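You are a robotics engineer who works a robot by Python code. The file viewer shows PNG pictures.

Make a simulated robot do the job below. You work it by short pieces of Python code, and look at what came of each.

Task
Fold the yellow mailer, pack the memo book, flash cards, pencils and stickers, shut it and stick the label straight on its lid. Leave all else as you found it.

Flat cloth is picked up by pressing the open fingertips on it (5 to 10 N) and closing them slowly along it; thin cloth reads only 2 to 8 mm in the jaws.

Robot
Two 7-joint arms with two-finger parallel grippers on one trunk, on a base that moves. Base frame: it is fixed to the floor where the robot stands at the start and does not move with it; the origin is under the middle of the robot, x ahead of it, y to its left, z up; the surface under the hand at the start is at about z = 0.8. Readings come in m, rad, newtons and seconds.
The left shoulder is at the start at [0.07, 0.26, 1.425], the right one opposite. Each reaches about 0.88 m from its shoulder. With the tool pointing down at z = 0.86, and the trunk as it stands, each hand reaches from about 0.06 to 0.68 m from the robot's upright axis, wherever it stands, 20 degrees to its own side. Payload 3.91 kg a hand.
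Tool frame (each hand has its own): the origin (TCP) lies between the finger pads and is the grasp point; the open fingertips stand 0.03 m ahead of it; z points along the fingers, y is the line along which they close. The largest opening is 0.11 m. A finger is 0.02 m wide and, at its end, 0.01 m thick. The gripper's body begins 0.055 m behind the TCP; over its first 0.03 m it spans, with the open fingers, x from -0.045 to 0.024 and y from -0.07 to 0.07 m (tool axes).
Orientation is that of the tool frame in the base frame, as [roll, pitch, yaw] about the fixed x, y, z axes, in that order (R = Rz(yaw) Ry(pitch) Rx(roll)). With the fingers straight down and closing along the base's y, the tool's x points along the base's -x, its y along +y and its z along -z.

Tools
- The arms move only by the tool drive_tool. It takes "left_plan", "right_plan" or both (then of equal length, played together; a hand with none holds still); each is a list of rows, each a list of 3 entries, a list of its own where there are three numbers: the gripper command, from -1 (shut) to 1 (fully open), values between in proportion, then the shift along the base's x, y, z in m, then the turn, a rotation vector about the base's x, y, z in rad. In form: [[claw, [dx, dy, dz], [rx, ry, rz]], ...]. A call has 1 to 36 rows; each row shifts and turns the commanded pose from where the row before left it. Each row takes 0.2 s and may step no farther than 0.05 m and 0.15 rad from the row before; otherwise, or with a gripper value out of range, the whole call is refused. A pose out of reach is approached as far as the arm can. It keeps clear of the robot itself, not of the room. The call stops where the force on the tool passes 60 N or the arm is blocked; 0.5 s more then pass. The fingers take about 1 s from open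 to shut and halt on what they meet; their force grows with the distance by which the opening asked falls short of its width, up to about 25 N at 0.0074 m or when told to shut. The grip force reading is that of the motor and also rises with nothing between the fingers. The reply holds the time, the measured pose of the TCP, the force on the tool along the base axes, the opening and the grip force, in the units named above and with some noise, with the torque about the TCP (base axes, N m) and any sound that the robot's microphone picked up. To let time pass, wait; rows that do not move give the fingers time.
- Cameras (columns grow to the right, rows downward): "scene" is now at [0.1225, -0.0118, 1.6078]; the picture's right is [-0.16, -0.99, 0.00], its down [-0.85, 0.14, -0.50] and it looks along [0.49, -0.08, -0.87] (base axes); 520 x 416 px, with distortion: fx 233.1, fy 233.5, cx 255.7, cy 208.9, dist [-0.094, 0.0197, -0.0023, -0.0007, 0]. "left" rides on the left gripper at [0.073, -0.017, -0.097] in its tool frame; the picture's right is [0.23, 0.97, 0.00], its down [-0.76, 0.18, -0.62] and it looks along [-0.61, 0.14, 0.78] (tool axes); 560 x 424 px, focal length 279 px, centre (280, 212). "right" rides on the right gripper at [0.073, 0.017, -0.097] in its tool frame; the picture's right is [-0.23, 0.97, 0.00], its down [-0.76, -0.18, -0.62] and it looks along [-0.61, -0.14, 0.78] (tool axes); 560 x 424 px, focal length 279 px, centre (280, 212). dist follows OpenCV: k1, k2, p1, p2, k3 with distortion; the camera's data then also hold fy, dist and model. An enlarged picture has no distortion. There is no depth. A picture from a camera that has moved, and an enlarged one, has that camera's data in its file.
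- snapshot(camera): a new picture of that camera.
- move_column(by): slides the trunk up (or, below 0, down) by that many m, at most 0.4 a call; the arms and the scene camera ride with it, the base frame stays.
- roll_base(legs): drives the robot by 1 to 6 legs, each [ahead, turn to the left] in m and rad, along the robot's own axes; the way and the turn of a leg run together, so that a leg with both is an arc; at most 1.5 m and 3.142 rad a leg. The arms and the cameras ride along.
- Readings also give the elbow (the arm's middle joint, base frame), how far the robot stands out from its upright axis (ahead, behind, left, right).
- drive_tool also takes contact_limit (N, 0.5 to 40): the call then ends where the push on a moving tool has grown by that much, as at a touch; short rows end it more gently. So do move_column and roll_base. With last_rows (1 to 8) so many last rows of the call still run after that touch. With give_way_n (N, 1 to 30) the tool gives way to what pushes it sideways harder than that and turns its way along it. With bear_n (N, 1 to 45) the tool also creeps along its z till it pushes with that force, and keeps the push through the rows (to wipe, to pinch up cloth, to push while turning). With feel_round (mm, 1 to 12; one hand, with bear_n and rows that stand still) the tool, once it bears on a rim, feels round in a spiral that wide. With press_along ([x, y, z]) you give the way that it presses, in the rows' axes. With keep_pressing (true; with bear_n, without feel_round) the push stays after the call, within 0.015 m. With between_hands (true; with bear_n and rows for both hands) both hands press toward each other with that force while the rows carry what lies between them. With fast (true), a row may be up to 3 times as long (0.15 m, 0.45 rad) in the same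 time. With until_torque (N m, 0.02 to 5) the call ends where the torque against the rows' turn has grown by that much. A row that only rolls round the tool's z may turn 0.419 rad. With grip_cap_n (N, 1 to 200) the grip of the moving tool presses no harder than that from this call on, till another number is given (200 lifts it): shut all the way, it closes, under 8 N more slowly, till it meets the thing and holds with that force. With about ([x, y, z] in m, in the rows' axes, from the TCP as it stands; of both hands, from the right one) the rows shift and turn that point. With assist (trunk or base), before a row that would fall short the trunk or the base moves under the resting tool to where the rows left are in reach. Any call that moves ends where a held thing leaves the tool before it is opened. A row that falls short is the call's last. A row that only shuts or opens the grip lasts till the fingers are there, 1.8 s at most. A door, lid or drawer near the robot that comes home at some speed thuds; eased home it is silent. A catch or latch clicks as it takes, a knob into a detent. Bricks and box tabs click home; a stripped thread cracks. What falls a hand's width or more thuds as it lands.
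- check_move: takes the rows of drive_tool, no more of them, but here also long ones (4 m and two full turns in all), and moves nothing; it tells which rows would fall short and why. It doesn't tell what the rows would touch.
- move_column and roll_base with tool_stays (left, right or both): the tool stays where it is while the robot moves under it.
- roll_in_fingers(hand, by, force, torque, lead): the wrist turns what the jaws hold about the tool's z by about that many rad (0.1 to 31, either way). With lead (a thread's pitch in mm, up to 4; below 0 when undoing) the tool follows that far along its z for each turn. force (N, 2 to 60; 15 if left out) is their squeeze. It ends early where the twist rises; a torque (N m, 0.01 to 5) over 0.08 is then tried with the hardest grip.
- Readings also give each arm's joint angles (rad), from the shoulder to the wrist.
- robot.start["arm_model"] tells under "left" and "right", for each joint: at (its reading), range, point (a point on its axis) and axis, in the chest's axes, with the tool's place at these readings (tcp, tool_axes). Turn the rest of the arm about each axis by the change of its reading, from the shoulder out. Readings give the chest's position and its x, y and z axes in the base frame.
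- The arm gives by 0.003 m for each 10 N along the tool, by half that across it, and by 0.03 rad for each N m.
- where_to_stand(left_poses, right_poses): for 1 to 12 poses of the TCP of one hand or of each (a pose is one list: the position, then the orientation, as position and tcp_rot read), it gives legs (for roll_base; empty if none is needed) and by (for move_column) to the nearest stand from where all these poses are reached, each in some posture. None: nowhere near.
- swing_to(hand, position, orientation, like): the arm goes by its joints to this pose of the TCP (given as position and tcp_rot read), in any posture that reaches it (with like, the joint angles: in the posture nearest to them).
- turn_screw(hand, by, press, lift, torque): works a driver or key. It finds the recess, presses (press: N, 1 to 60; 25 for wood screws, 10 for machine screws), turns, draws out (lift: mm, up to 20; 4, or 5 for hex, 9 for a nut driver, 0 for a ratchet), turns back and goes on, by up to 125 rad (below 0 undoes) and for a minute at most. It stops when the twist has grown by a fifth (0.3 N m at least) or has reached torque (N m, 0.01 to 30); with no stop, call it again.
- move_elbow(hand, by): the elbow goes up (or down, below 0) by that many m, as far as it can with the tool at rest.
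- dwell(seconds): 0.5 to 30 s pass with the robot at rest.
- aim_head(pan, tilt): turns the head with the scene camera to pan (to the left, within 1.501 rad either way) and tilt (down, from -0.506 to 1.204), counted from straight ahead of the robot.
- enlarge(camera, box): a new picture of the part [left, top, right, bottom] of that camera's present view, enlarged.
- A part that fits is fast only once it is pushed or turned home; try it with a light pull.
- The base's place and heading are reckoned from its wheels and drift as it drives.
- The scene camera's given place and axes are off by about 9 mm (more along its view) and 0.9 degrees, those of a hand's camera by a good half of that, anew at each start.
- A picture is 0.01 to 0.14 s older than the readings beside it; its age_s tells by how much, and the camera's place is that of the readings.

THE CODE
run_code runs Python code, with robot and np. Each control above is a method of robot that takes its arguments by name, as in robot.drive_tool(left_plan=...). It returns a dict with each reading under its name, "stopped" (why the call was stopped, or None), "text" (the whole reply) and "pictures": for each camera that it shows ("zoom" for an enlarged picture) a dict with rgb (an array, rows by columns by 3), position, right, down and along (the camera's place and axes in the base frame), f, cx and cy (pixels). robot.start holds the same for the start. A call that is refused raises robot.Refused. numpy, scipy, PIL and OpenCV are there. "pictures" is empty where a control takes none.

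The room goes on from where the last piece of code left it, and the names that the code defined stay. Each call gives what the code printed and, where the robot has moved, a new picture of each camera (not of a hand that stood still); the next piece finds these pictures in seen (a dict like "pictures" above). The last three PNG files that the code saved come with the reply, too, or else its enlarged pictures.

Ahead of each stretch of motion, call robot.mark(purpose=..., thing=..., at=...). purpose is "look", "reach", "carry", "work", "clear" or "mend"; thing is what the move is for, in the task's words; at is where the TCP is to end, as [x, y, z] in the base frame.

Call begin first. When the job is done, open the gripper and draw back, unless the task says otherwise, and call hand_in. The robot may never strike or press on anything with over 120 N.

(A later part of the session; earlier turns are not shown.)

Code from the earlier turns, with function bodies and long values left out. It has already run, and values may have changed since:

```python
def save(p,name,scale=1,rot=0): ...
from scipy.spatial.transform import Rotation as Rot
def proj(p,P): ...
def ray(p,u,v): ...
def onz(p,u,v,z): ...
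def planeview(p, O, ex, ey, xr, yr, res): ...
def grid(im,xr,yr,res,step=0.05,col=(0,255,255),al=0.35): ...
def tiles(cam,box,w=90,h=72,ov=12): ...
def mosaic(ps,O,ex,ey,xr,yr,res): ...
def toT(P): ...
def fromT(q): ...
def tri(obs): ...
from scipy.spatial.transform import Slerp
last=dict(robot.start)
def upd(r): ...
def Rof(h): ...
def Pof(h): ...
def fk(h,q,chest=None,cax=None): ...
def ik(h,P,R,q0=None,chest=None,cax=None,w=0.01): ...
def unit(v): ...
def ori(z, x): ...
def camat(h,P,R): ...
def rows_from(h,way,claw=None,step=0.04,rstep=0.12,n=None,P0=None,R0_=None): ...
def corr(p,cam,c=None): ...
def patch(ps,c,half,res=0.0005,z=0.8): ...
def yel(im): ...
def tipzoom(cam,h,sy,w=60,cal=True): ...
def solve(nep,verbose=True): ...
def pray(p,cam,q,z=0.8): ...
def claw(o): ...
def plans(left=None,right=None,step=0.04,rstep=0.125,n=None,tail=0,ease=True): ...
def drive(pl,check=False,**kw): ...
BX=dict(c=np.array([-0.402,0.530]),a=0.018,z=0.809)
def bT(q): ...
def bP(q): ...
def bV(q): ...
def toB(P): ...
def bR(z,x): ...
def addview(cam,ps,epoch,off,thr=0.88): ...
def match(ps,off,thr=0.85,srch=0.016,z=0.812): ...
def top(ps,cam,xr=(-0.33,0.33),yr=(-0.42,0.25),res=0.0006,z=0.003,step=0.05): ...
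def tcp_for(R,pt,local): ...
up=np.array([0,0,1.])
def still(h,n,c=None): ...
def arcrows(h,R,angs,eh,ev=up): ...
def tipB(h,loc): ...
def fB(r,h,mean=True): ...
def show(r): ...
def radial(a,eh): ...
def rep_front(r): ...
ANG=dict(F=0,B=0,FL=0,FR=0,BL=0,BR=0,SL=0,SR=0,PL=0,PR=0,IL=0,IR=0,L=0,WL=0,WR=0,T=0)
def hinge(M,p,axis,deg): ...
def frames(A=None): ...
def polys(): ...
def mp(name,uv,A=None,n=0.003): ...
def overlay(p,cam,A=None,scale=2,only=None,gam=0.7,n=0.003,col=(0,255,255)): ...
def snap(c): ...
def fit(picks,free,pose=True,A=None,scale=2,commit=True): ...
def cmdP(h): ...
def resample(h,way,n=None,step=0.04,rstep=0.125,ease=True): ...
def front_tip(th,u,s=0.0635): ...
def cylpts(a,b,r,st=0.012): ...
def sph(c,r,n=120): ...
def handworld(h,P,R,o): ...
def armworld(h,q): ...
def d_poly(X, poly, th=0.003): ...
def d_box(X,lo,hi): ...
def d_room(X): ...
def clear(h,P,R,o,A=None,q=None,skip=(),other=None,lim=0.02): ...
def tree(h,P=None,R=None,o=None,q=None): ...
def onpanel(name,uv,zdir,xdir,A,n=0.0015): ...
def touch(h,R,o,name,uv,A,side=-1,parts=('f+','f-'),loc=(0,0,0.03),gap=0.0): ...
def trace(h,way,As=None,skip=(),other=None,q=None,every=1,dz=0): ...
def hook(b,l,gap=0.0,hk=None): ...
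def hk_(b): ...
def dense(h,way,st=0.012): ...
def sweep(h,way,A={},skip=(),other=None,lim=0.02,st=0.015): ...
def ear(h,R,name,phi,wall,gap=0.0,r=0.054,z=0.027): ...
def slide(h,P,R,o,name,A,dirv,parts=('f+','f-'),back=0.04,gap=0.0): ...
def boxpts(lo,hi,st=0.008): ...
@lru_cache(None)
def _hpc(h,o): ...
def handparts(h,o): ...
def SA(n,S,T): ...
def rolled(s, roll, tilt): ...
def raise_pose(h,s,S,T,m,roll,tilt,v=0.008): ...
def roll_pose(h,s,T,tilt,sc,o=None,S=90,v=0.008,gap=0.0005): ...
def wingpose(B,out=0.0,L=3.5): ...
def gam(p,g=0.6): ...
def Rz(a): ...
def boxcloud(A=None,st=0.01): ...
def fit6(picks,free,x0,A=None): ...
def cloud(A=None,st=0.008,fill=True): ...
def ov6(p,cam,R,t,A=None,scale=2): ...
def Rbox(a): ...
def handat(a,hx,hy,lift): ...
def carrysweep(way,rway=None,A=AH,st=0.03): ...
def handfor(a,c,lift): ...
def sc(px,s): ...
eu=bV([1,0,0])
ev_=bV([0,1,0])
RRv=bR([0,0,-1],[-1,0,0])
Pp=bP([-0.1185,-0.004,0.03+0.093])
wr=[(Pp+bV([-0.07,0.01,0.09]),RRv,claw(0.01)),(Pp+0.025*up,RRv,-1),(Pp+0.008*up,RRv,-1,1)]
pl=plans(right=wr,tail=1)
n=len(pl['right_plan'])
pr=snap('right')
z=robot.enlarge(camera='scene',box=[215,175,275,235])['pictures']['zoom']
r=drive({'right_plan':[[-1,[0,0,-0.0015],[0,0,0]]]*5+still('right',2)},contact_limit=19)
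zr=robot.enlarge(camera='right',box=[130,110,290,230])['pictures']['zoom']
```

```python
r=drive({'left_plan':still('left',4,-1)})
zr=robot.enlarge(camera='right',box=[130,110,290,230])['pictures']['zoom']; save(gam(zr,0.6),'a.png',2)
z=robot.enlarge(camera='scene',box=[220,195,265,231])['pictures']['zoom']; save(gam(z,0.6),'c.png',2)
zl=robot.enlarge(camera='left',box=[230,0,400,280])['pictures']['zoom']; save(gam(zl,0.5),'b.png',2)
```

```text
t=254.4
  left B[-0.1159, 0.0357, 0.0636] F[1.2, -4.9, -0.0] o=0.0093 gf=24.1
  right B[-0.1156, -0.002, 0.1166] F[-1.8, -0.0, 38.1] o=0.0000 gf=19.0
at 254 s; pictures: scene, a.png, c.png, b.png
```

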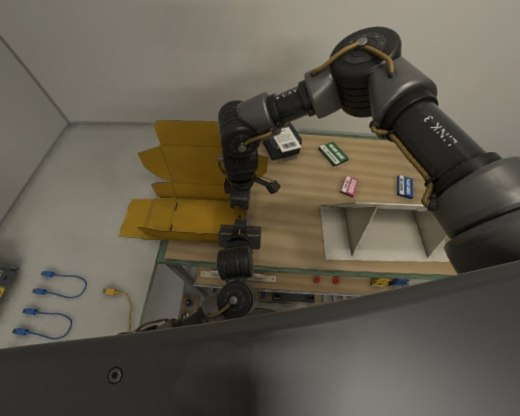

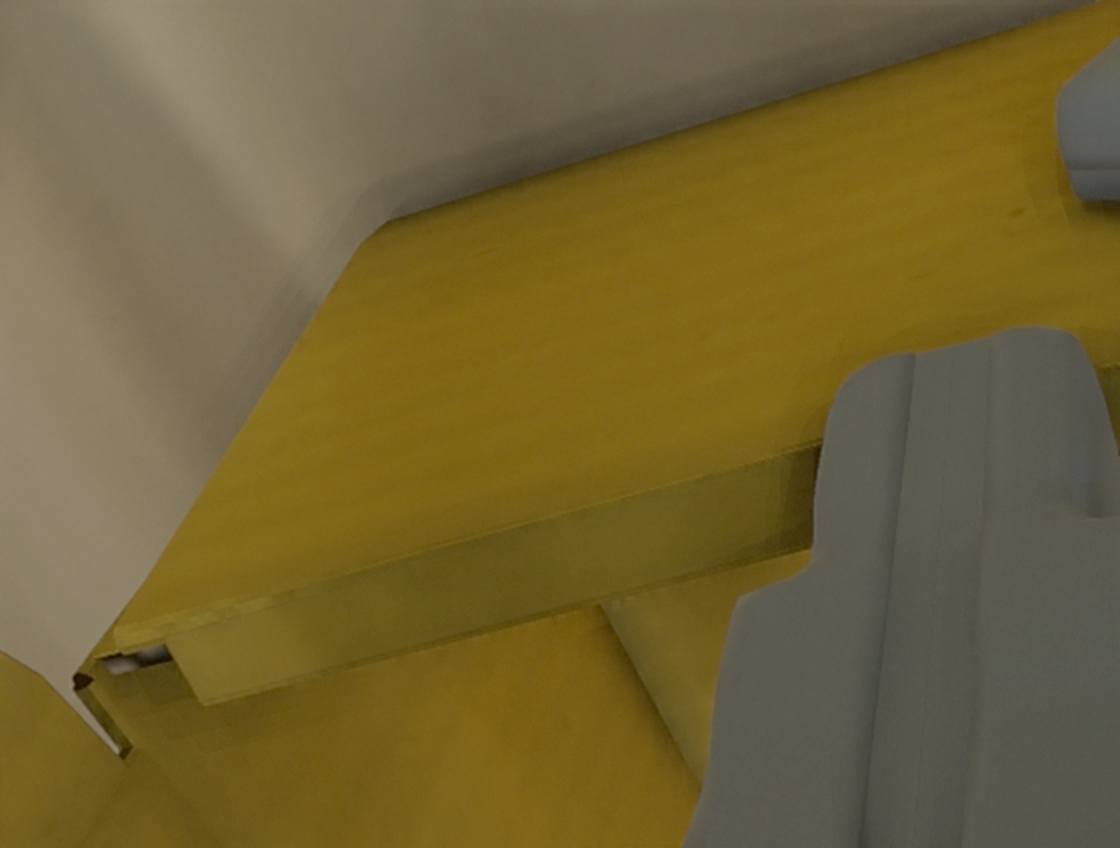

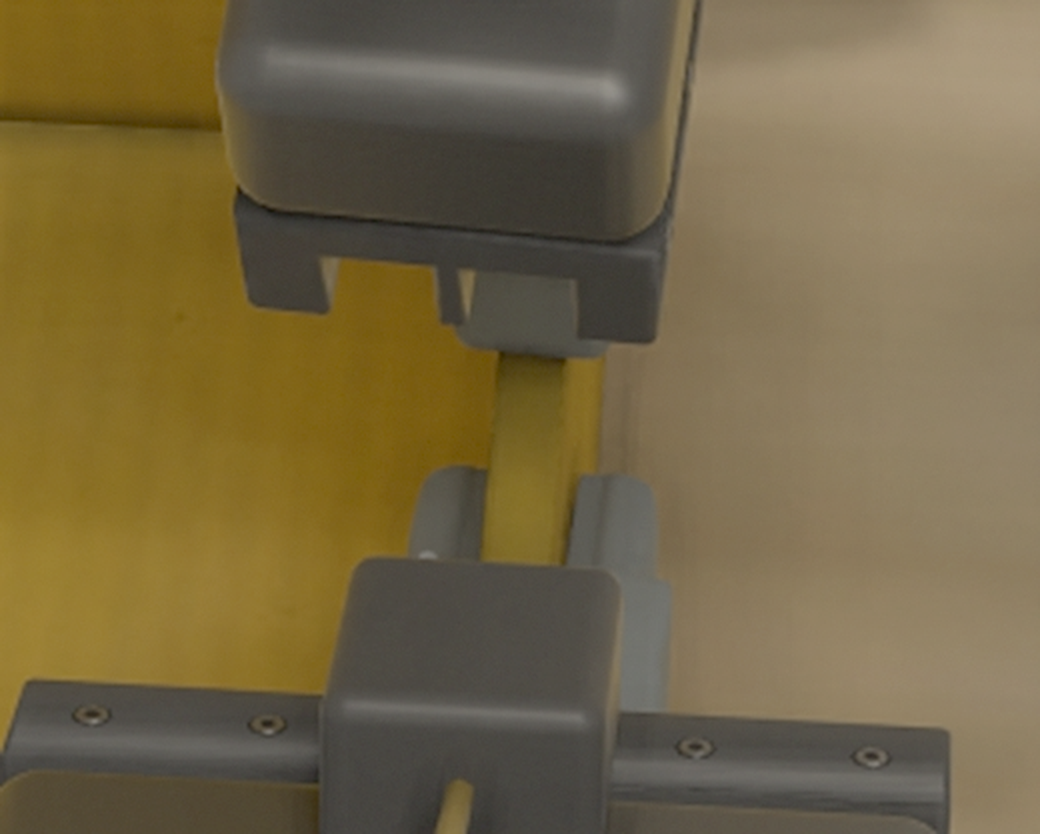

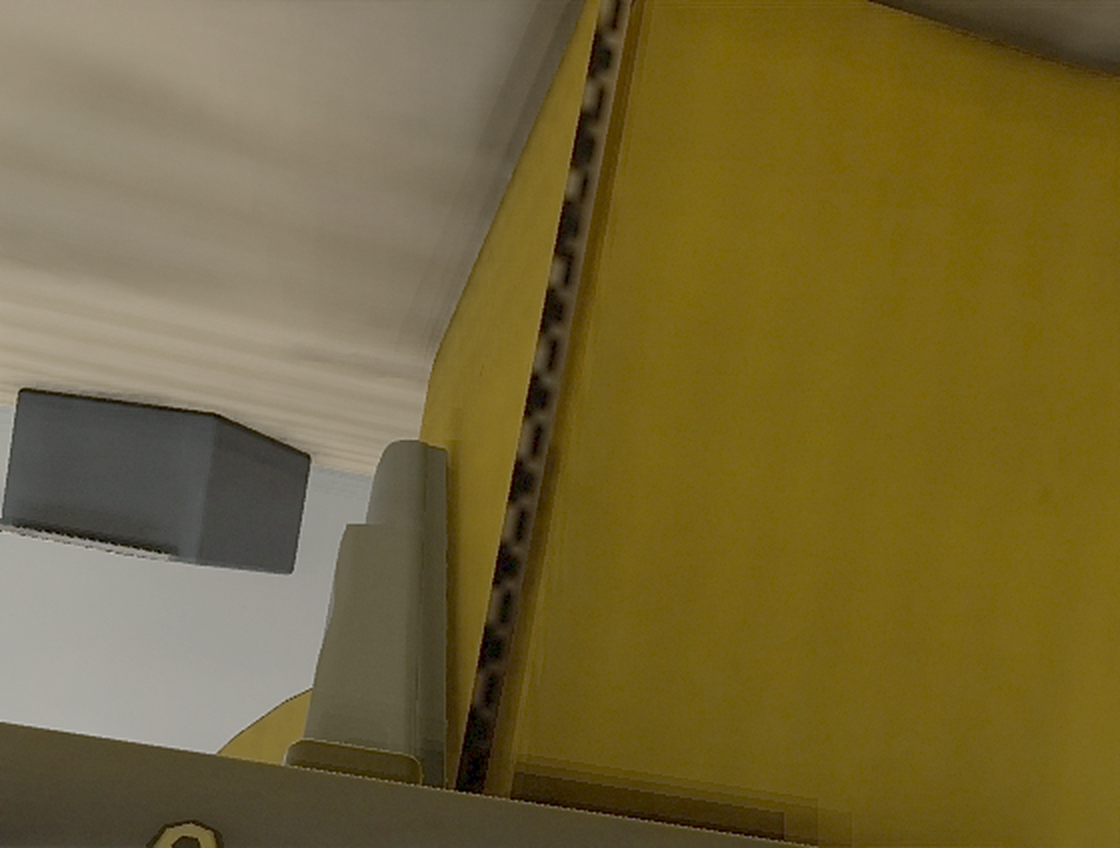

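```python
print([k for k in r.keys()])
zz=robot.enlarge(camera='right',box=[136,190,176,220])['pictures']['zoom']; save(gam(zz,0.5),'a.png',2)
q_=corr(zr,'right'); Rl=Rof('left'); un=-Rl[:,1] if Rl[:,1]@eu<0 else Rl[:,1]; un=unit(un-(un@up)*up); vn=np.cross(up,un)
print('yaw diff deg',np.degrees(np.arcsin(un@ev_)),'lean',np.degrees(np.arcsin(Rl[2,1])))
O=Pof('left')-vn*0.036; O[2]=0.809
def onv(q_,px,v,s=2):
    d=ray(q_,(px[0]+0.5)/s-0.5,(px[1]+0.5)/s-0.5); t=((O+v*vn-q_['position'])@vn)/(d@vn); X=q_['position']+t*d-O
    return np.round([X@un*1000,X[2]*1000],1)
for nm,a,b in (('26N',(177,632),(205,707)),('41N',(170,637),(207,705)),('now',(165,640),(205,705))):
    p,q2=onv(q_,a,-0.076),onv(q_,b,-0.076); print(nm,p,q2,'slope',np.degrees(np.arctan2(*(q2-p)[::-1])),np.linalg.norm(q2-p))
print('outer top',onv(q_,(115,625),-0.08),onv(q_,(120,648),-0.08),'bottom',onv(q_,(388,222),-0.08))
```

```text
['stopped', 'text', 'clock', 'left_position', 'left_tcp_rot', 'left_ft_force', 'left_mean force', 'left_ft_torque', 'left_opening', 'left_gripper_force', 'left_joint angles', 'left_elbow', 'right_position', 'right_tcp_rot', 'right_ft_force', 'right_mean force', 'right_ft_torque', 'right_opening', 'right_gripper_force', 'right_joint angles', 'right_elbow', "left joints allow a turn about the tool's z of", 'trunk travel left (down, up)', 'robot x, y, heading', 'stands out', 'chest position', 'chest axes', 'head pan, tilt', 'pictures']
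yaw diff deg 3.1031249700874852 lean 0.880543593211089
26N [-0.4 86.2] [ 5.8 89.1] slope 25.06746343806041 6.844705983459038
41N [-0.7 87.4] [ 5.9 88.8] slope 11.976132444203284 6.7468511173731995
now [-1.  88.2] [ 5.7 89. ] slope 6.809050179613381 6.747592163134935
outer top [-3.  87.1] [-1.4 88.4] bottom [-0.8  2.8]
at 254 s; pictures: a.png
```

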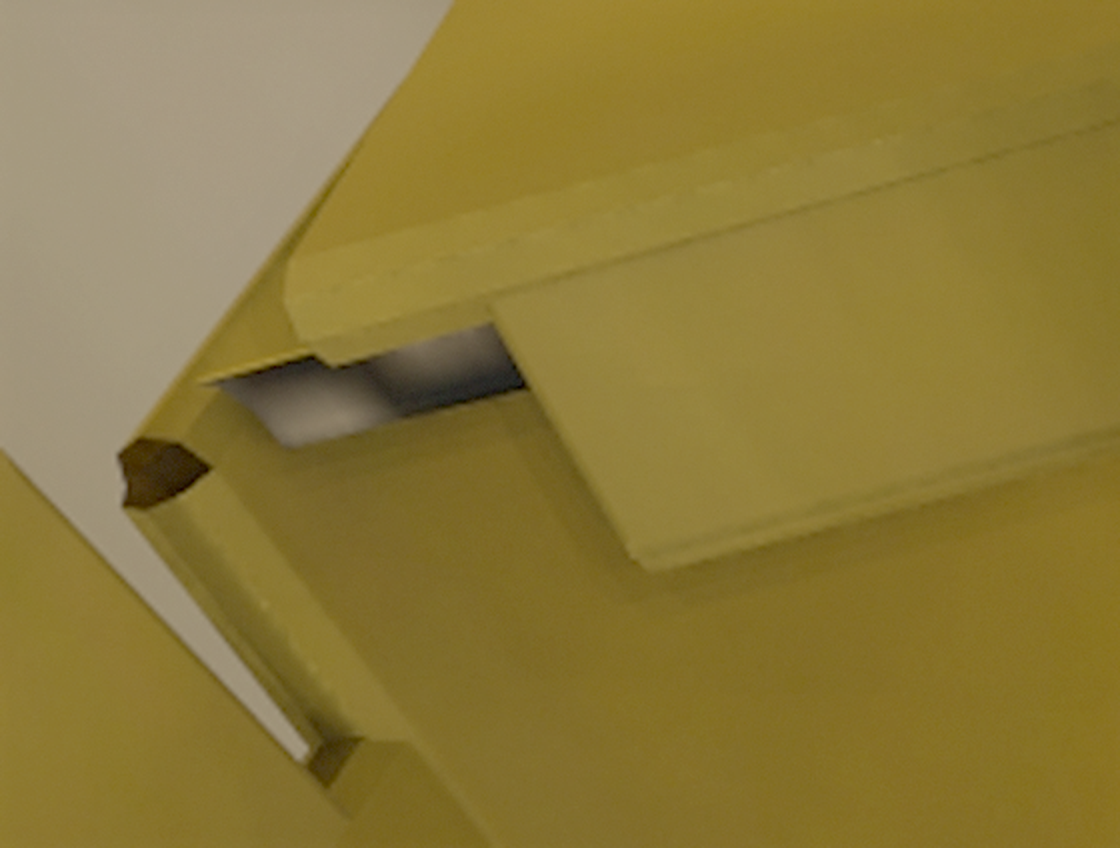

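```python
Rr=Rof('right'); ridge=Pof('right')+Rr@[0,0,0.03]+0.002*eu
ax=np.cross(up,eu)      # leans the top of the hand toward +u
rows=[[-1,[0,0,0],(np.radians(3)*ax).tolist()]]*4+still('right',3)
print(np.round(Rot.from_rotvec(0.2*ax).apply(up)@eu,2))
r=drive({'right_plan':rows},about=(ridge-Pof('right')).tolist())
def spine():
    zr=robot.enlarge(camera='right',box=[130,110,290,230])['pictures']['zoom']; save(gam(zr,0.6),'a.png',2); return zr
zr=spine(); print(toB(Pof('right')+Rof('right')@[0,0,0.03]))
```

```text
0.2
t=255.9
  left B[-0.1158, 0.0358, 0.0636] F[0.7, -5.8, -0.2] o=0.0093 gf=24.5
  right B[-0.1094, -0.0024, 0.1169] F[-2.4, 2.6, 41.1] o=0.0000 gf=18.7
[-0.116 -0.002  0.088]
at 256 s; pictures: scene, right, a.png
```

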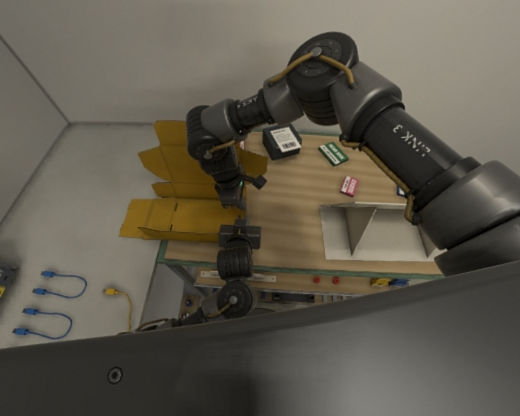

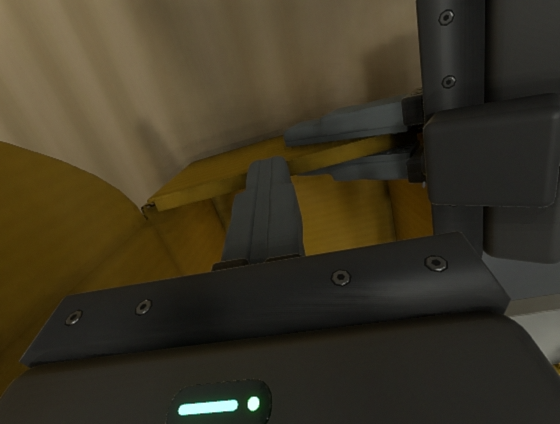

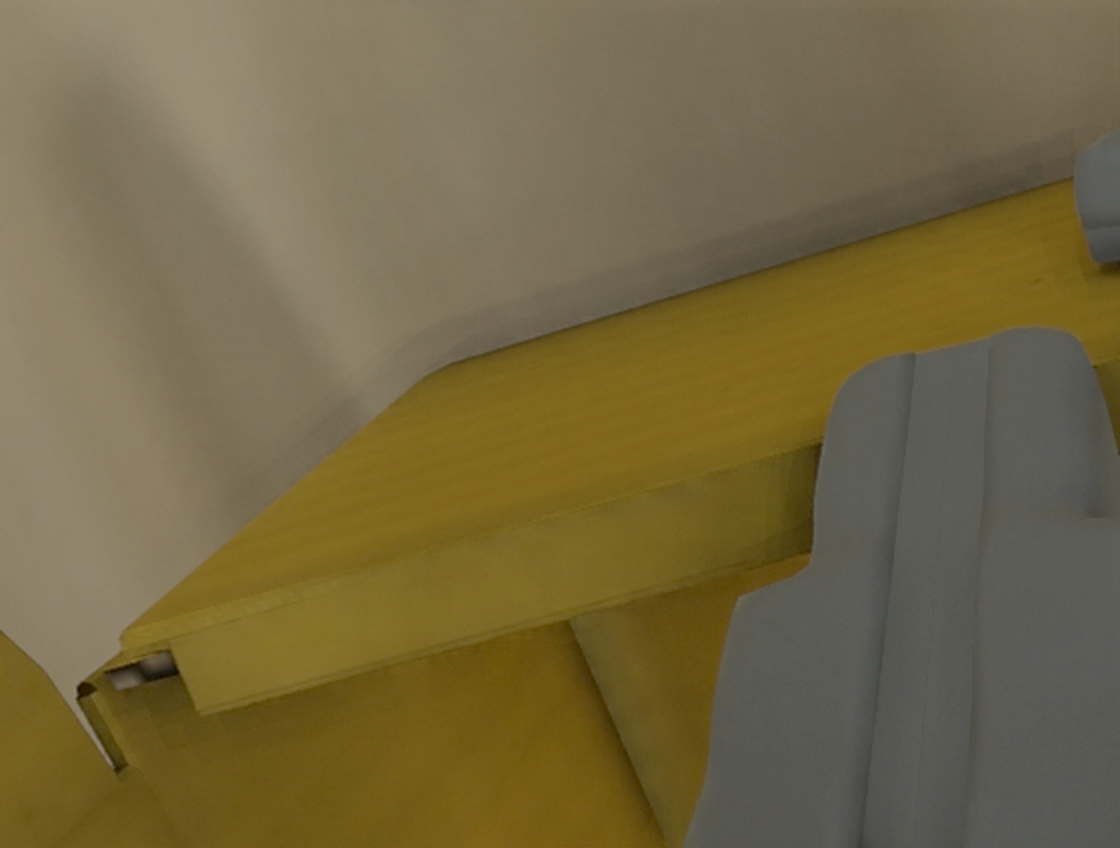

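```python
def slope(zr,a,b):
    q_=corr(zr,'right'); p,q2=onv(q_,a,-0.076),onv(q_,b,-0.076); print(p,q2,'slope %.1f'%np.degrees(np.arctan2(*(q2-p)[::-1])),np.linalg.norm(q2-p).round(1))
slope(zr,(168,640),(200,714))
r=show(robot.dwell(seconds=12))
r=drive({'left_plan':still('left',1,claw(0.024))+still('left',2,claw(0.024))})
zr=spine()
z=robot.enlarge(camera='scene',box=[215,185,265,225])['pictures']['zoom']; save(gam(z,0.6),'c.png',2)
zz=robot.enlarge(camera='right',box=[270,110,430,230])['pictures']['zoom']; save(gam(zz,0.6),'b.png',2)
```

```text
[-2.  86.7] [ 4.9 87.7] slope 8.2 7.0
t=267.9
  left B[-0.1158, 0.0362, 0.0635] F[0.8, -5.5, 0.0] o=0.0093 gf=24.3
  right B[-0.1071, -0.0026, 0.1151] F[-2.4, 2.7, 39.8] o=0.0000 gf=19.1
t=269.3
  left B[-0.1174, 0.0368, 0.065] F[-0.4, -1.3, 1.1] o=0.0242 gf=0.0
  right B[-0.1078, -0.0013, 0.1153] F[0.3, 1.3, 37.0] o=0.0000 gf=19.0
at 269 s; pictures: scene, left, a.png, c.png, b.png
```

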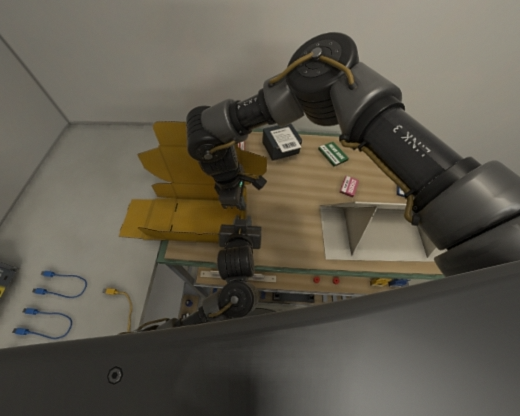

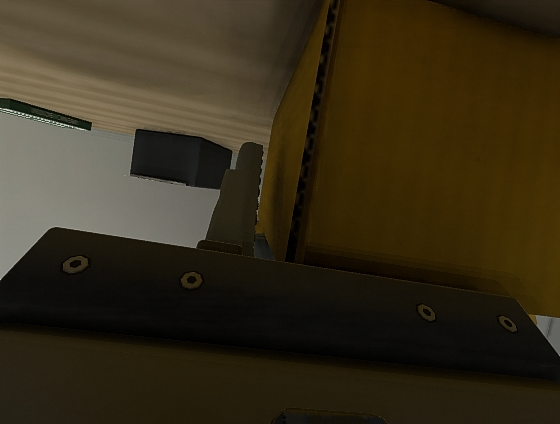

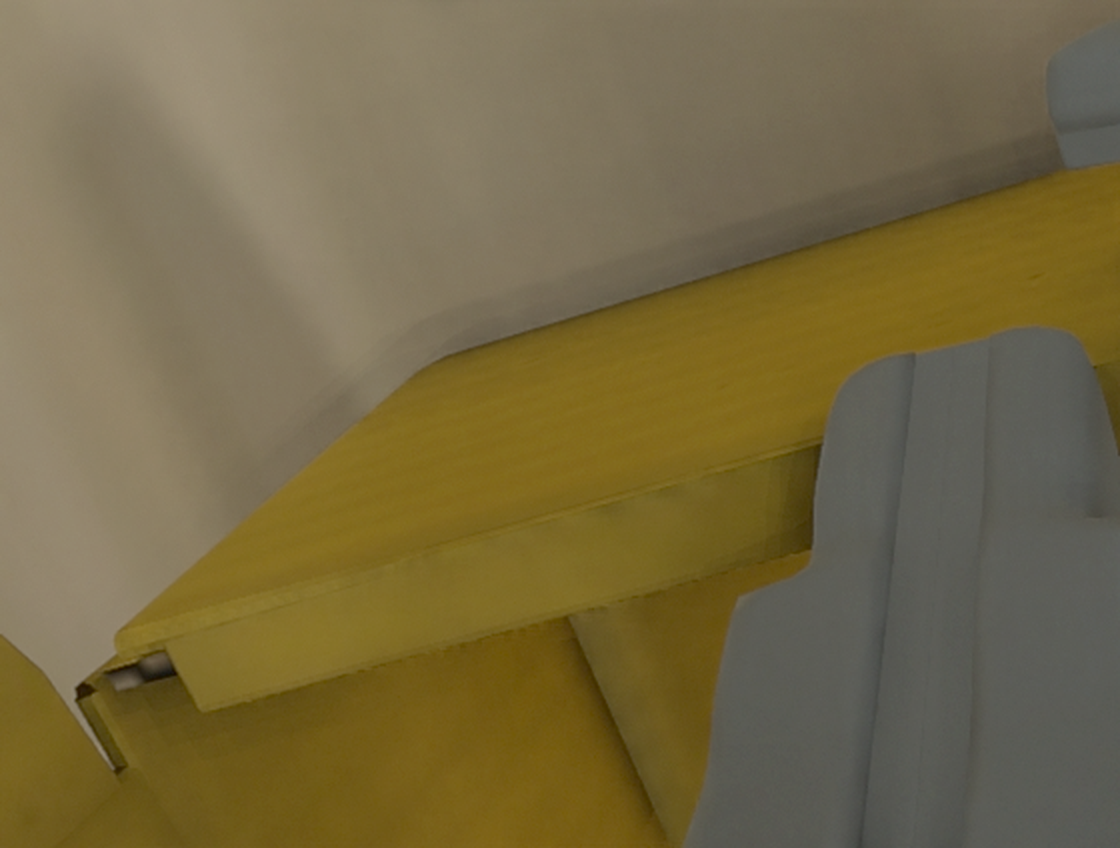

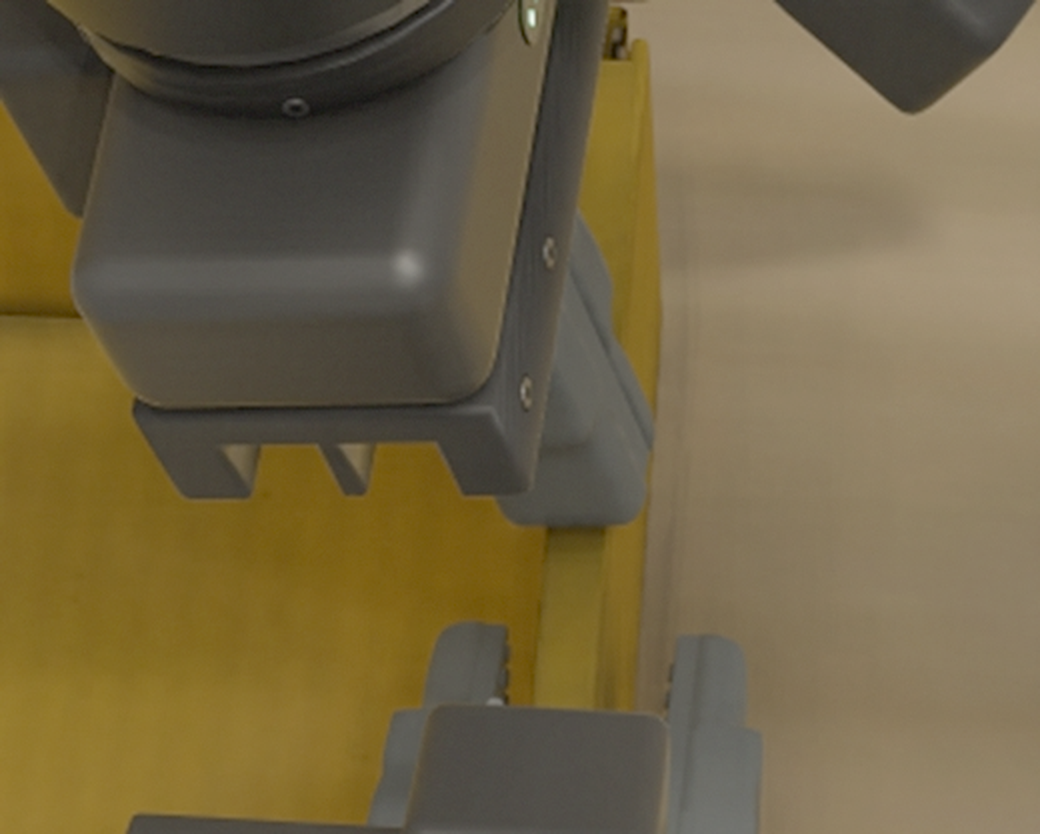

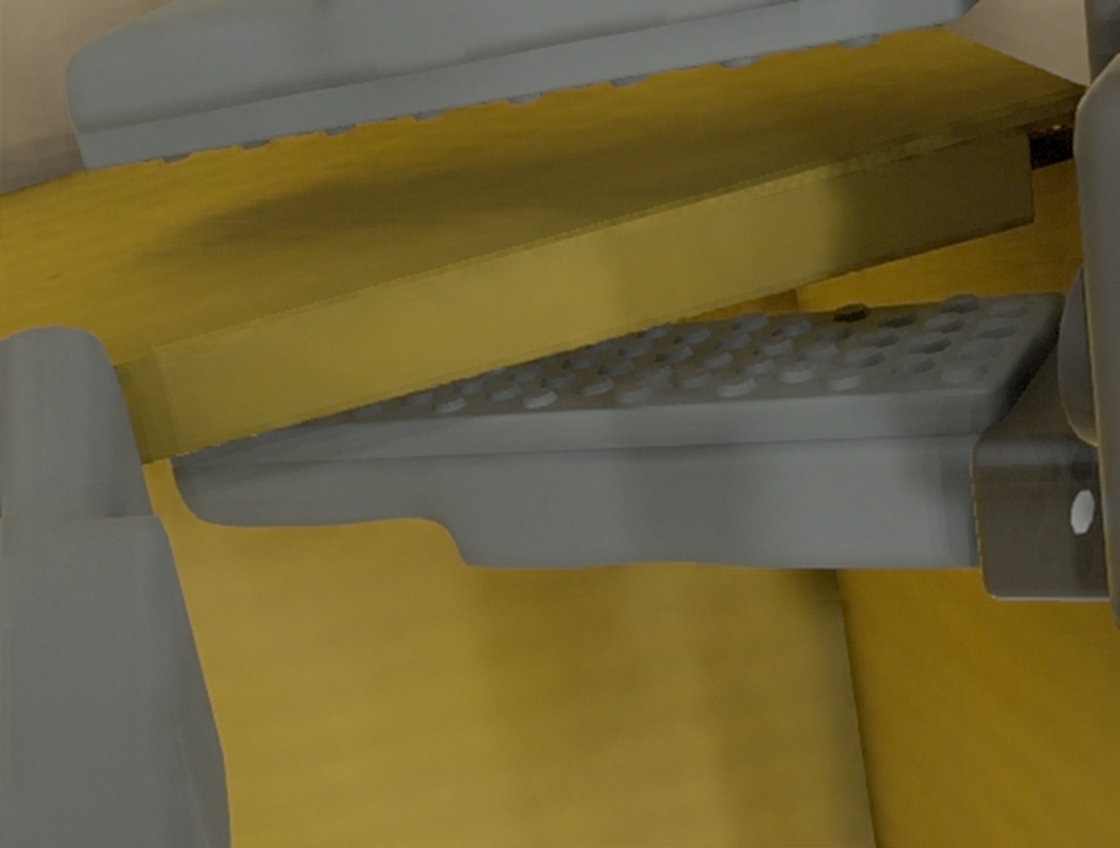

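```python
Rr=Rof('right')
r=drive({'right_plan':[[-1,(-0.004*Rr[:,2]).tolist(),[0,0,0]]]*5+still('right',2)})
zr=spine()
z=robot.enlarge(camera='scene',box=[215,185,265,225])['pictures']['zoom']; save(gam(z,0.6),'c.png',2)
```

```text
t=271.4
  left B[-0.1157, 0.0353, 0.0621] F[-0.8, 0.4, 1.6] o=0.0239 gf=0.1
  right B[-0.1042, -0.0029, 0.1202] F[0.2, -0.0, 0.2] o=0.0000 gf=18.7
at 271 s; pictures: scene, right, a.png, c.png
```

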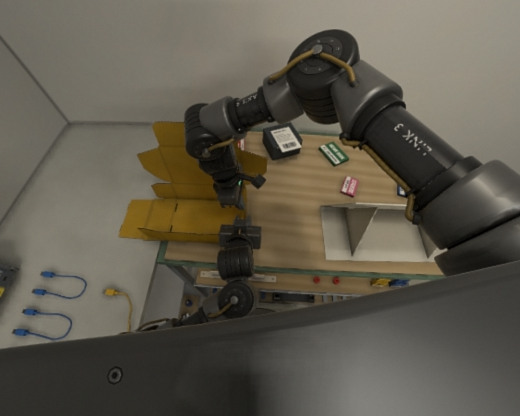

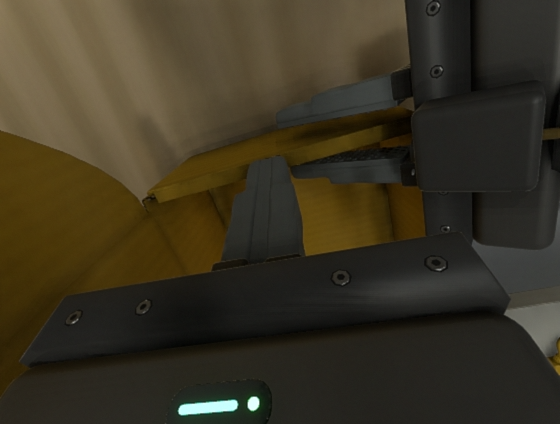

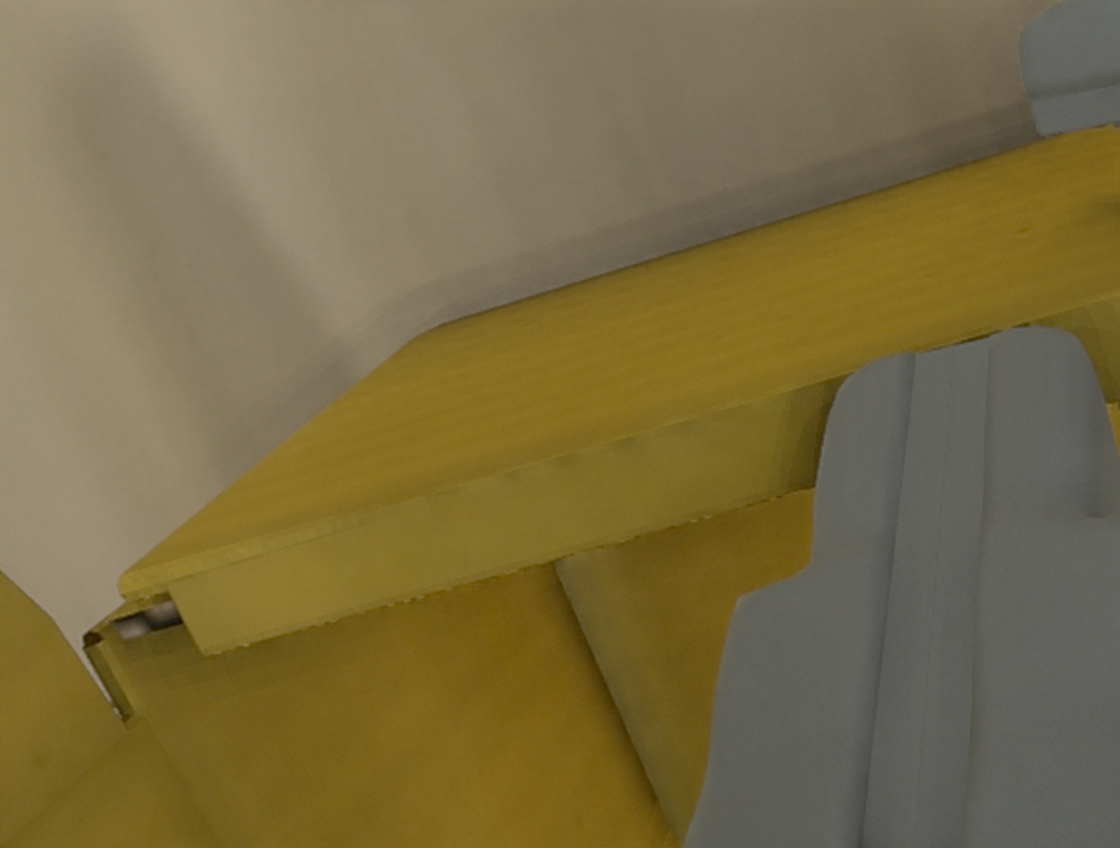

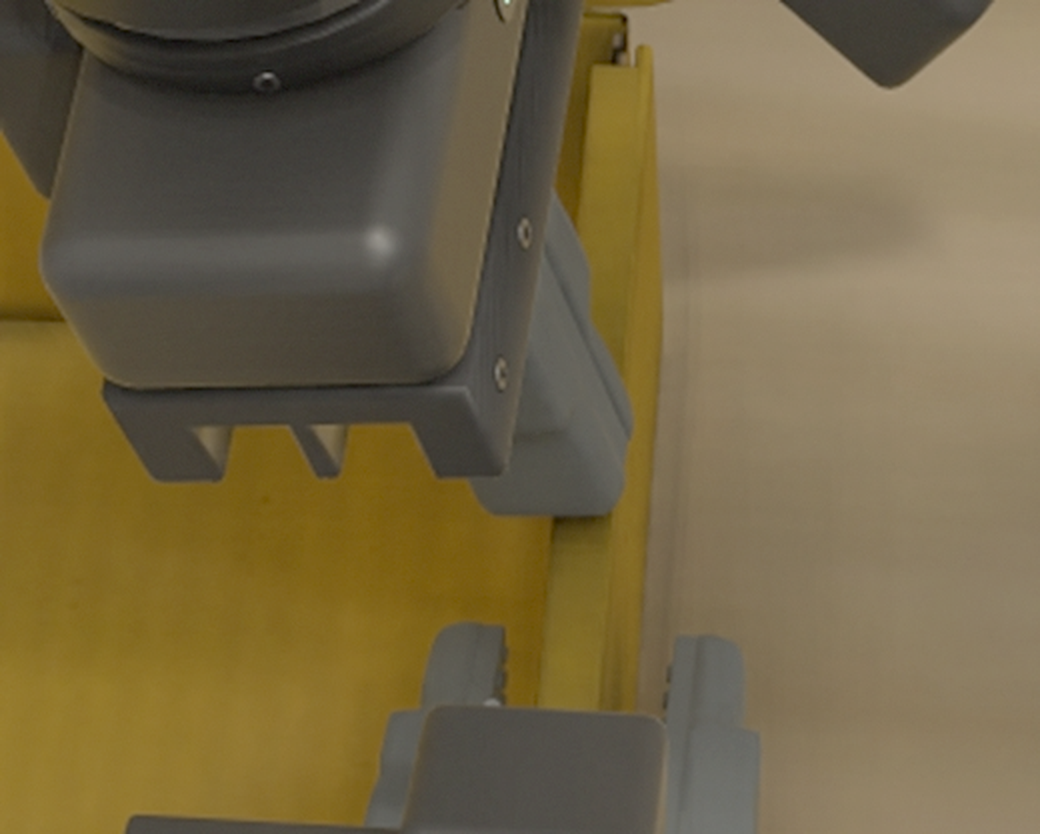

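```python
ANG.update(SL=90,PL=90,IL=90)
BX['a']+=np.radians(3.1); BX['c']=BX['c']+[-0.002,-0.006]
z3=robot.enlarge(camera='scene',box=[115,175,215,255])['pictures']['zoom']; save(overlay(z3,'scene'),'b.png')
pr=snap('right'); save(overlay(pr,'right'),'a.png')
Tz=robot.enlarge(camera='scene',box=[110,110,290,254])['pictures']['zoom']; save(overlay(Tz,'scene'),'c.png')
print(last['left_joint angles'],last['right_joint angles'])
```

```text
[0.113, -0.007, -1.178, 1.773, 1.143, -0.806, -0.248] [1.6, -0.19, -2.122, 1.361, -1.232, 0.197, 1.808]
at 271 s; pictures: b.png, a.png, c.png
```

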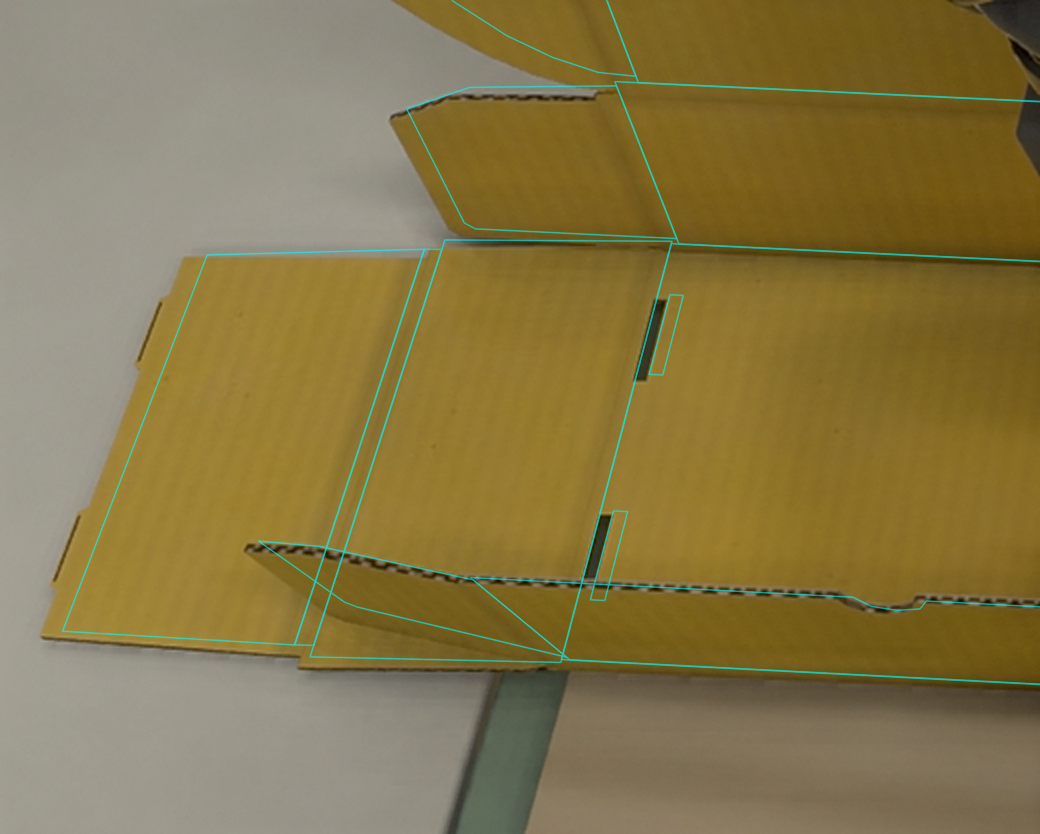

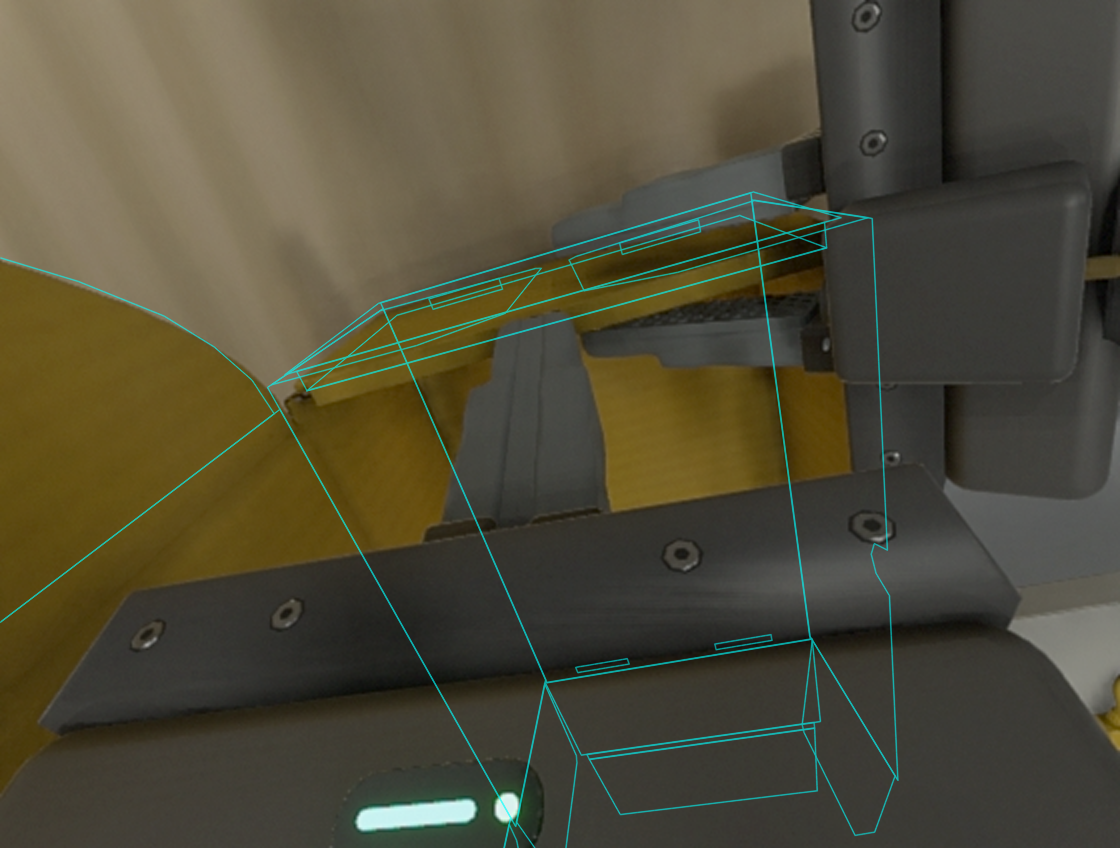

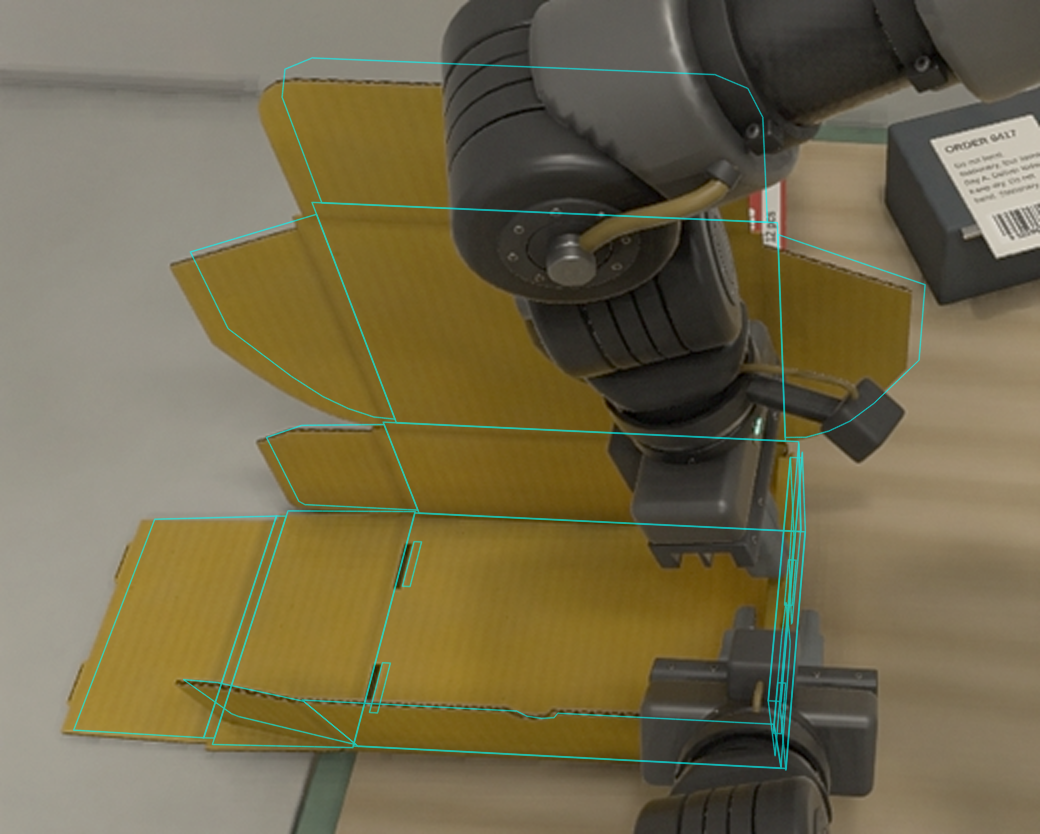

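```python
pk=[(z3,'scene',n,uv,px) for n,uv,px in [('base',(0.119,-0.058),(654,298)),('base',(0.1143,-0.026),(646,381)),('base',(0.119,0.026),(599,514)),('IR',(0.2938,-0.073),(184,257)),('IR',(0.2938,0.073),(41,635)),('SR',(0.207,0.08),(299,667)),('FR',(0.195,0.1435),(246,546)),('F',(0,0.151),(880,607)),('BR',(0.195,-0.1435),(390,118))]]
pk+=[(Tz,'scene','WR',(0.1858,-0.281),(171,265)),(Tz,'scene','WL',(-0.1858,-0.281),(912,292))]
pk+=[(zr,'right','SL',(-0.207,-0.08),(120,578),0.0),(zr,'right','SL',(-0.1232,-0.08),(432,328),0.0),(pr,'right','PL',(-0.2135,0.076),(820,268),0.0)][:2]
fit(pk,['F','B','SR','FR','L'])
eu=bV([1,0,0]); ev_=bV([0,1,0]); RRv=bR([0,0,-1],[-1,0,0]); print(BX,toB(Pof('left')))
PG=bP([-0.035,0.0803,0.070])
qg,e=ik('right',PG,RRv); print(qg.round(2),e,toT(fk('right',qg)[0][3])); tg=tree('right',PG,RRv,0.003,qg)
print(clear('right',PG,RRv,0.003,{'F':90},qg,('F',),None,0.04))
qL=np.array([1.1,0.7,-1.6,1.3,-0.8,0.45,2.0])
for name,roll,tilt in [('FR',90,35),('FR',90,50),('BR',90,50),('BR',90,55),('BR',-90,50)]:
    R=rolled(1,roll,tilt); sq=[(0,86),(20,91),(50,89),(90,85),(123,84),(148,84)] if name=='BR' else [(p,90) for p in (10,20,50,90,123,148)]
    print(name,roll,tilt)
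    trace('left',[(ear('left',R,name,p,w),R,-1) for p,w in sq],[{'F':90,name:p,name[0]:w} for p,w in sq],skip=(name,),other=tg,q=qL if roll>0 else qL-[0,0,0,0,0,0,2.8])
```

```text
shift mm [-5.649 -1.457] turn deg 0.39 {'F': 85.3, 'B': 83.8, 'SR': -4.0, 'FR': 10.4, 'L': 2.5} res [0.6 0.4 0.7 0.6 0.6 1.5 0.9 0.  0.9 0.3 0.3 1.  1.6]
{'c': array([-0.446,  0.47 ]), 'a': np.float64(3.122600392581606), 'z': 0.809} [-0.121  0.035  0.062]
[ 1.47 -0.27 -2.08  1.44 -1.08 -0.04  1.93] 6.409468374169775e-05 [-0.212  0.435  1.257]
[]
FR 90 35
0 [ 1.13  0.92 -1.66  1.56 -0.89  0.31  1.97] err 0.000 elb [-0.85  0.19  1.2 ] []
1 [ 1.13  0.9  -1.66  1.52 -0.89  0.32  1.96] err 0.000 elb [-0.85  0.2   1.2 ] []
2 [ 1.16  0.83 -1.66  1.44 -0.91  0.35  1.96] err 0.000 elb [-0.83  0.22  1.2 ] []
3 [ 1.16  0.75 -1.65  1.41 -0.91  0.32  2.01] err 0.000 elb [-0.81  0.24  1.19] []
4 [ 1.15  0.72 -1.64  1.46 -0.9   0.27  2.07] err 0.000 elb [-0.81  0.25  1.18] []
5 [ 1.13  0.72 -1.63  1.54 -0.88  0.21  2.12] err 0.000 elb [-0.81  0.25  1.18] []
FR 90 50
0 [ 1.06  0.9  -1.66  1.35 -0.82  0.65  1.83] err 0.000 elb [-0.85  0.19  1.18] []
1 [ 1.07  0.88 -1.66  1.31 -0.83  0.67  1.82] err 0.000 elb [-0.84  0.2   1.18] []
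2 [ 1.1   0.81 -1.68  1.23 -0.84  0.7   1.82] err 0.000 elb [-0.83  0.22  1.18] []
3 [ 1.09  0.74 -1.65  1.22 -0.83  0.65  1.88] err 0.000 elb [-0.81  0.24  1.17] []
4 [ 1.07  0.73 -1.62  1.29 -0.81  0.58  1.94] err 0.000 elb [-0.81  0.24  1.16] []
5 [ 1.04  0.74 -1.59  1.38 -0.78  0.51  1.99] err 0.000 elb [-0.81  0.23  1.16] []
BR 90 50
0 [ 1.13  0.29 -2.27  0.22 -0.07  1.43  2.43] err 0.010 elb [-0.68  0.32  1.14] []
1 [ 1.23  0.43 -2.29  0.59 -0.09  1.23  2.39] err 0.000 elb [-0.73  0.31  1.17] []
2 [ 1.3   0.53 -2.3   0.86 -0.1   1.07  2.37] err 0.000 elb [-0.76  0.3   1.2 ] []
3 [ 1.34  0.57 -2.3   1.09 -0.11  0.9   2.38] err 0.000 elb [-0.77  0.3   1.22] []
4 [ 1.35  0.55 -2.29  1.14 -0.12  0.83  2.41] err 0.000 elb [-0.77  0.3   1.22] []
5 [ 1.34  0.51 -2.27  1.12 -0.12  0.82  2.43] err 0.000 elb [-0.75  0.31  1.21] [(2, 'body', 'WR'), (11, 'wrist', 'WR')]
BR 90 55
0 [ 1.1   0.3  -2.2   0.19 -0.02  1.48  2.45] err 0.039 elb [-0.68  0.32  1.13] []
1 [ 1.12  0.37 -2.21  0.34 -0.01  1.42  2.43] err 0.000 elb [-0.7   0.31  1.14] []
2 [ 1.22  0.51 -2.25  0.74 -0.02  1.19  2.41] err 0.000 elb [-0.75  0.3   1.18] []
3 [ 1.28  0.57 -2.27  1.01 -0.03  1.    2.41] err 0.000 elb [-0.77  0.29  1.2 ] []
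4 [ 1.29  0.55 -2.26  1.07 -0.04  0.93  2.43] err 0.000 elb [-0.77  0.3   1.2 ] []
5 [ 1.28  0.51 -2.24  1.04 -0.05  0.92  2.45] err 0.000 elb [-0.75  0.31  1.19] [(2, 'body', 'WR')]
BR -90 50
0 [ 1.13  0.29 -2.27  0.22 -0.05  1.43 -0.7 ] err 0.010 elb [-0.68  0.32  1.13] []
1 [ 1.23  0.43 -2.29  0.59 -0.07  1.23 -0.73] err 0.000 elb [-0.73  0.31  1.17] []
2 [ 1.3   0.53 -2.31  0.86 -0.08  1.07 -0.75] err 0.000 elb [-0.76  0.3   1.2 ] []
3 [ 1.35  0.57 -2.32  1.09 -0.09  0.9  -0.74] err 0.000 elb [-0.77  0.3   1.22] []
4 [ 1.35  0.55 -2.3   1.14 -0.1   0.83 -0.72] err 0.000 elb [-0.77  0.3   1.22] []
5 [ 1.34  0.5  -2.28  1.12 -0.1   0.82 -0.7 ] err 0.000 elb [-0.75  0.31  1.21] [(10, 'wrist', 'WR')]
at 271 s; pictures: none, as the robot has not moved
```

```python
cN=np.array([-0.44,0.445]); aN=np.pi+0.09; keep=(BX['c'].copy(),BX['a'])
BX['c'],BX['a']=cN,aN
PGn=bP([-0.04,0.0803,0.070]); RGn=bR([0,0,-1],[-1,0,0]); qg,e=ik('right',PGn,RGn); print(qg.round(2),e)
RF=rolled(1,90,38); RE=rolled(1,90,48)
print(ik('left',ear('left',RE,'BR',0,84,0.008,z=0.02)+bV([0.03,0,0]),RE,np.array([1.1,0.7,-1.9,1.0,-0.5,0.8,2.2])))
PLw=tcp_for(RF,bP([0.225,0.125,0.05]),[0,0,0.03])
BX['c'],BX['a']=keep
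Pl=Pof('left'); Rl=Rof('left'); Pr=Pof('right')
sl=Slerp([0,1],Rot.from_matrix([Rl,RF]))
wl=[(Pl+0.04*up+0.005*ev_,Rl,claw(0.04),1.5),(Pl+0.085*up+0.015*ev_,Rl,claw(0.04)),(bP([0.0,0.10,0.16]),sl(0.3).as_matrix(),claw(0.03)),(bP([0.17,0.13,0.15]),sl(0.8).as_matrix(),claw(0.01)),(PLw+0.04*up,RF,-1),(PLw,RF,-1)]
wr=[(Pr+0.05*up-0.02*eu,RRv,-1),(bP([-0.19,0.01,0.25]),RRv,claw(0.02)),(bP([-0.19,0.03,0.25]),RRv,claw(0.03),2.5),(bP([-0.06,0.08,0.19]),RRv,claw(0.045)),(bP([-0.04,0.086,0.135]),RRv,claw(0.045))]
sweep('left',wl); sweep('right',wr)
def both(pl,A={},lim=0.04):
    st={h:[Pof(h),Rof(h),np.array(last[h+'_joint angles'])] for h in ('left','right')}; out=[]
    for i in range(len(pl['left_plan'])):
        T_={}
        for h in st:
            c,d,w=pl[h+'_plan'][i]; s=st[h]; s[0]=s[0]+d; s[1]=Rot.from_rotvec(w).as_matrix()@s[1]; s[2]=ik(h,s[0],s[1],s[2])[0]; T_[h]=tree(h,s[0],s[1],(c+1)*0.055,s[2])
        out.append(round(T_['left'].query(T_['right'].data)[0].min()*1000))
    print('hand to hand mm',out)
pl=plans(left=wl,right=wr); both(pl); print(robot.check_move(**pl)['text'])
```

```text
[ 1.47 -0.24 -2.09  1.57 -1.08 -0.1   1.9 ] 8.865902779490832e-05
(array([ 1.223,  0.531, -2.105,  0.682, -0.429,  1.089,  2.132]), np.float64(0.00028498908475308176))
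left ik 0.554 q [ 0.28 -0.31  0.93  1.73  0.   -1.98 -0.88] [(9, 'f+', 'IL', 'seg0'), (10, 'f-', 'SL', 'seg0'), (11, 'body', 'F', 'seg0'), (12, 'f+', 'PL', 'seg0')]
right ik 0.000 q [ 1.61 -0.25 -2.01  1.6  -1.12  0.03  2.05] []
hand to hand mm [29, 32, 24, 49, 89, 121, 150, 180, 192, 195, 181, 165, 152, 108, 100]
left hand would fall short: row 3, 4, 5, 6, 7, 8, 9, 10, 11, 12 (row 3: the arm would meet the robot's body; short by 0.01 m and 0.0 rad; another posture of the arm reaches the last pose; with assist the robot looks for a place from which the rows are in reach)
at 271 s; pictures: scene
```

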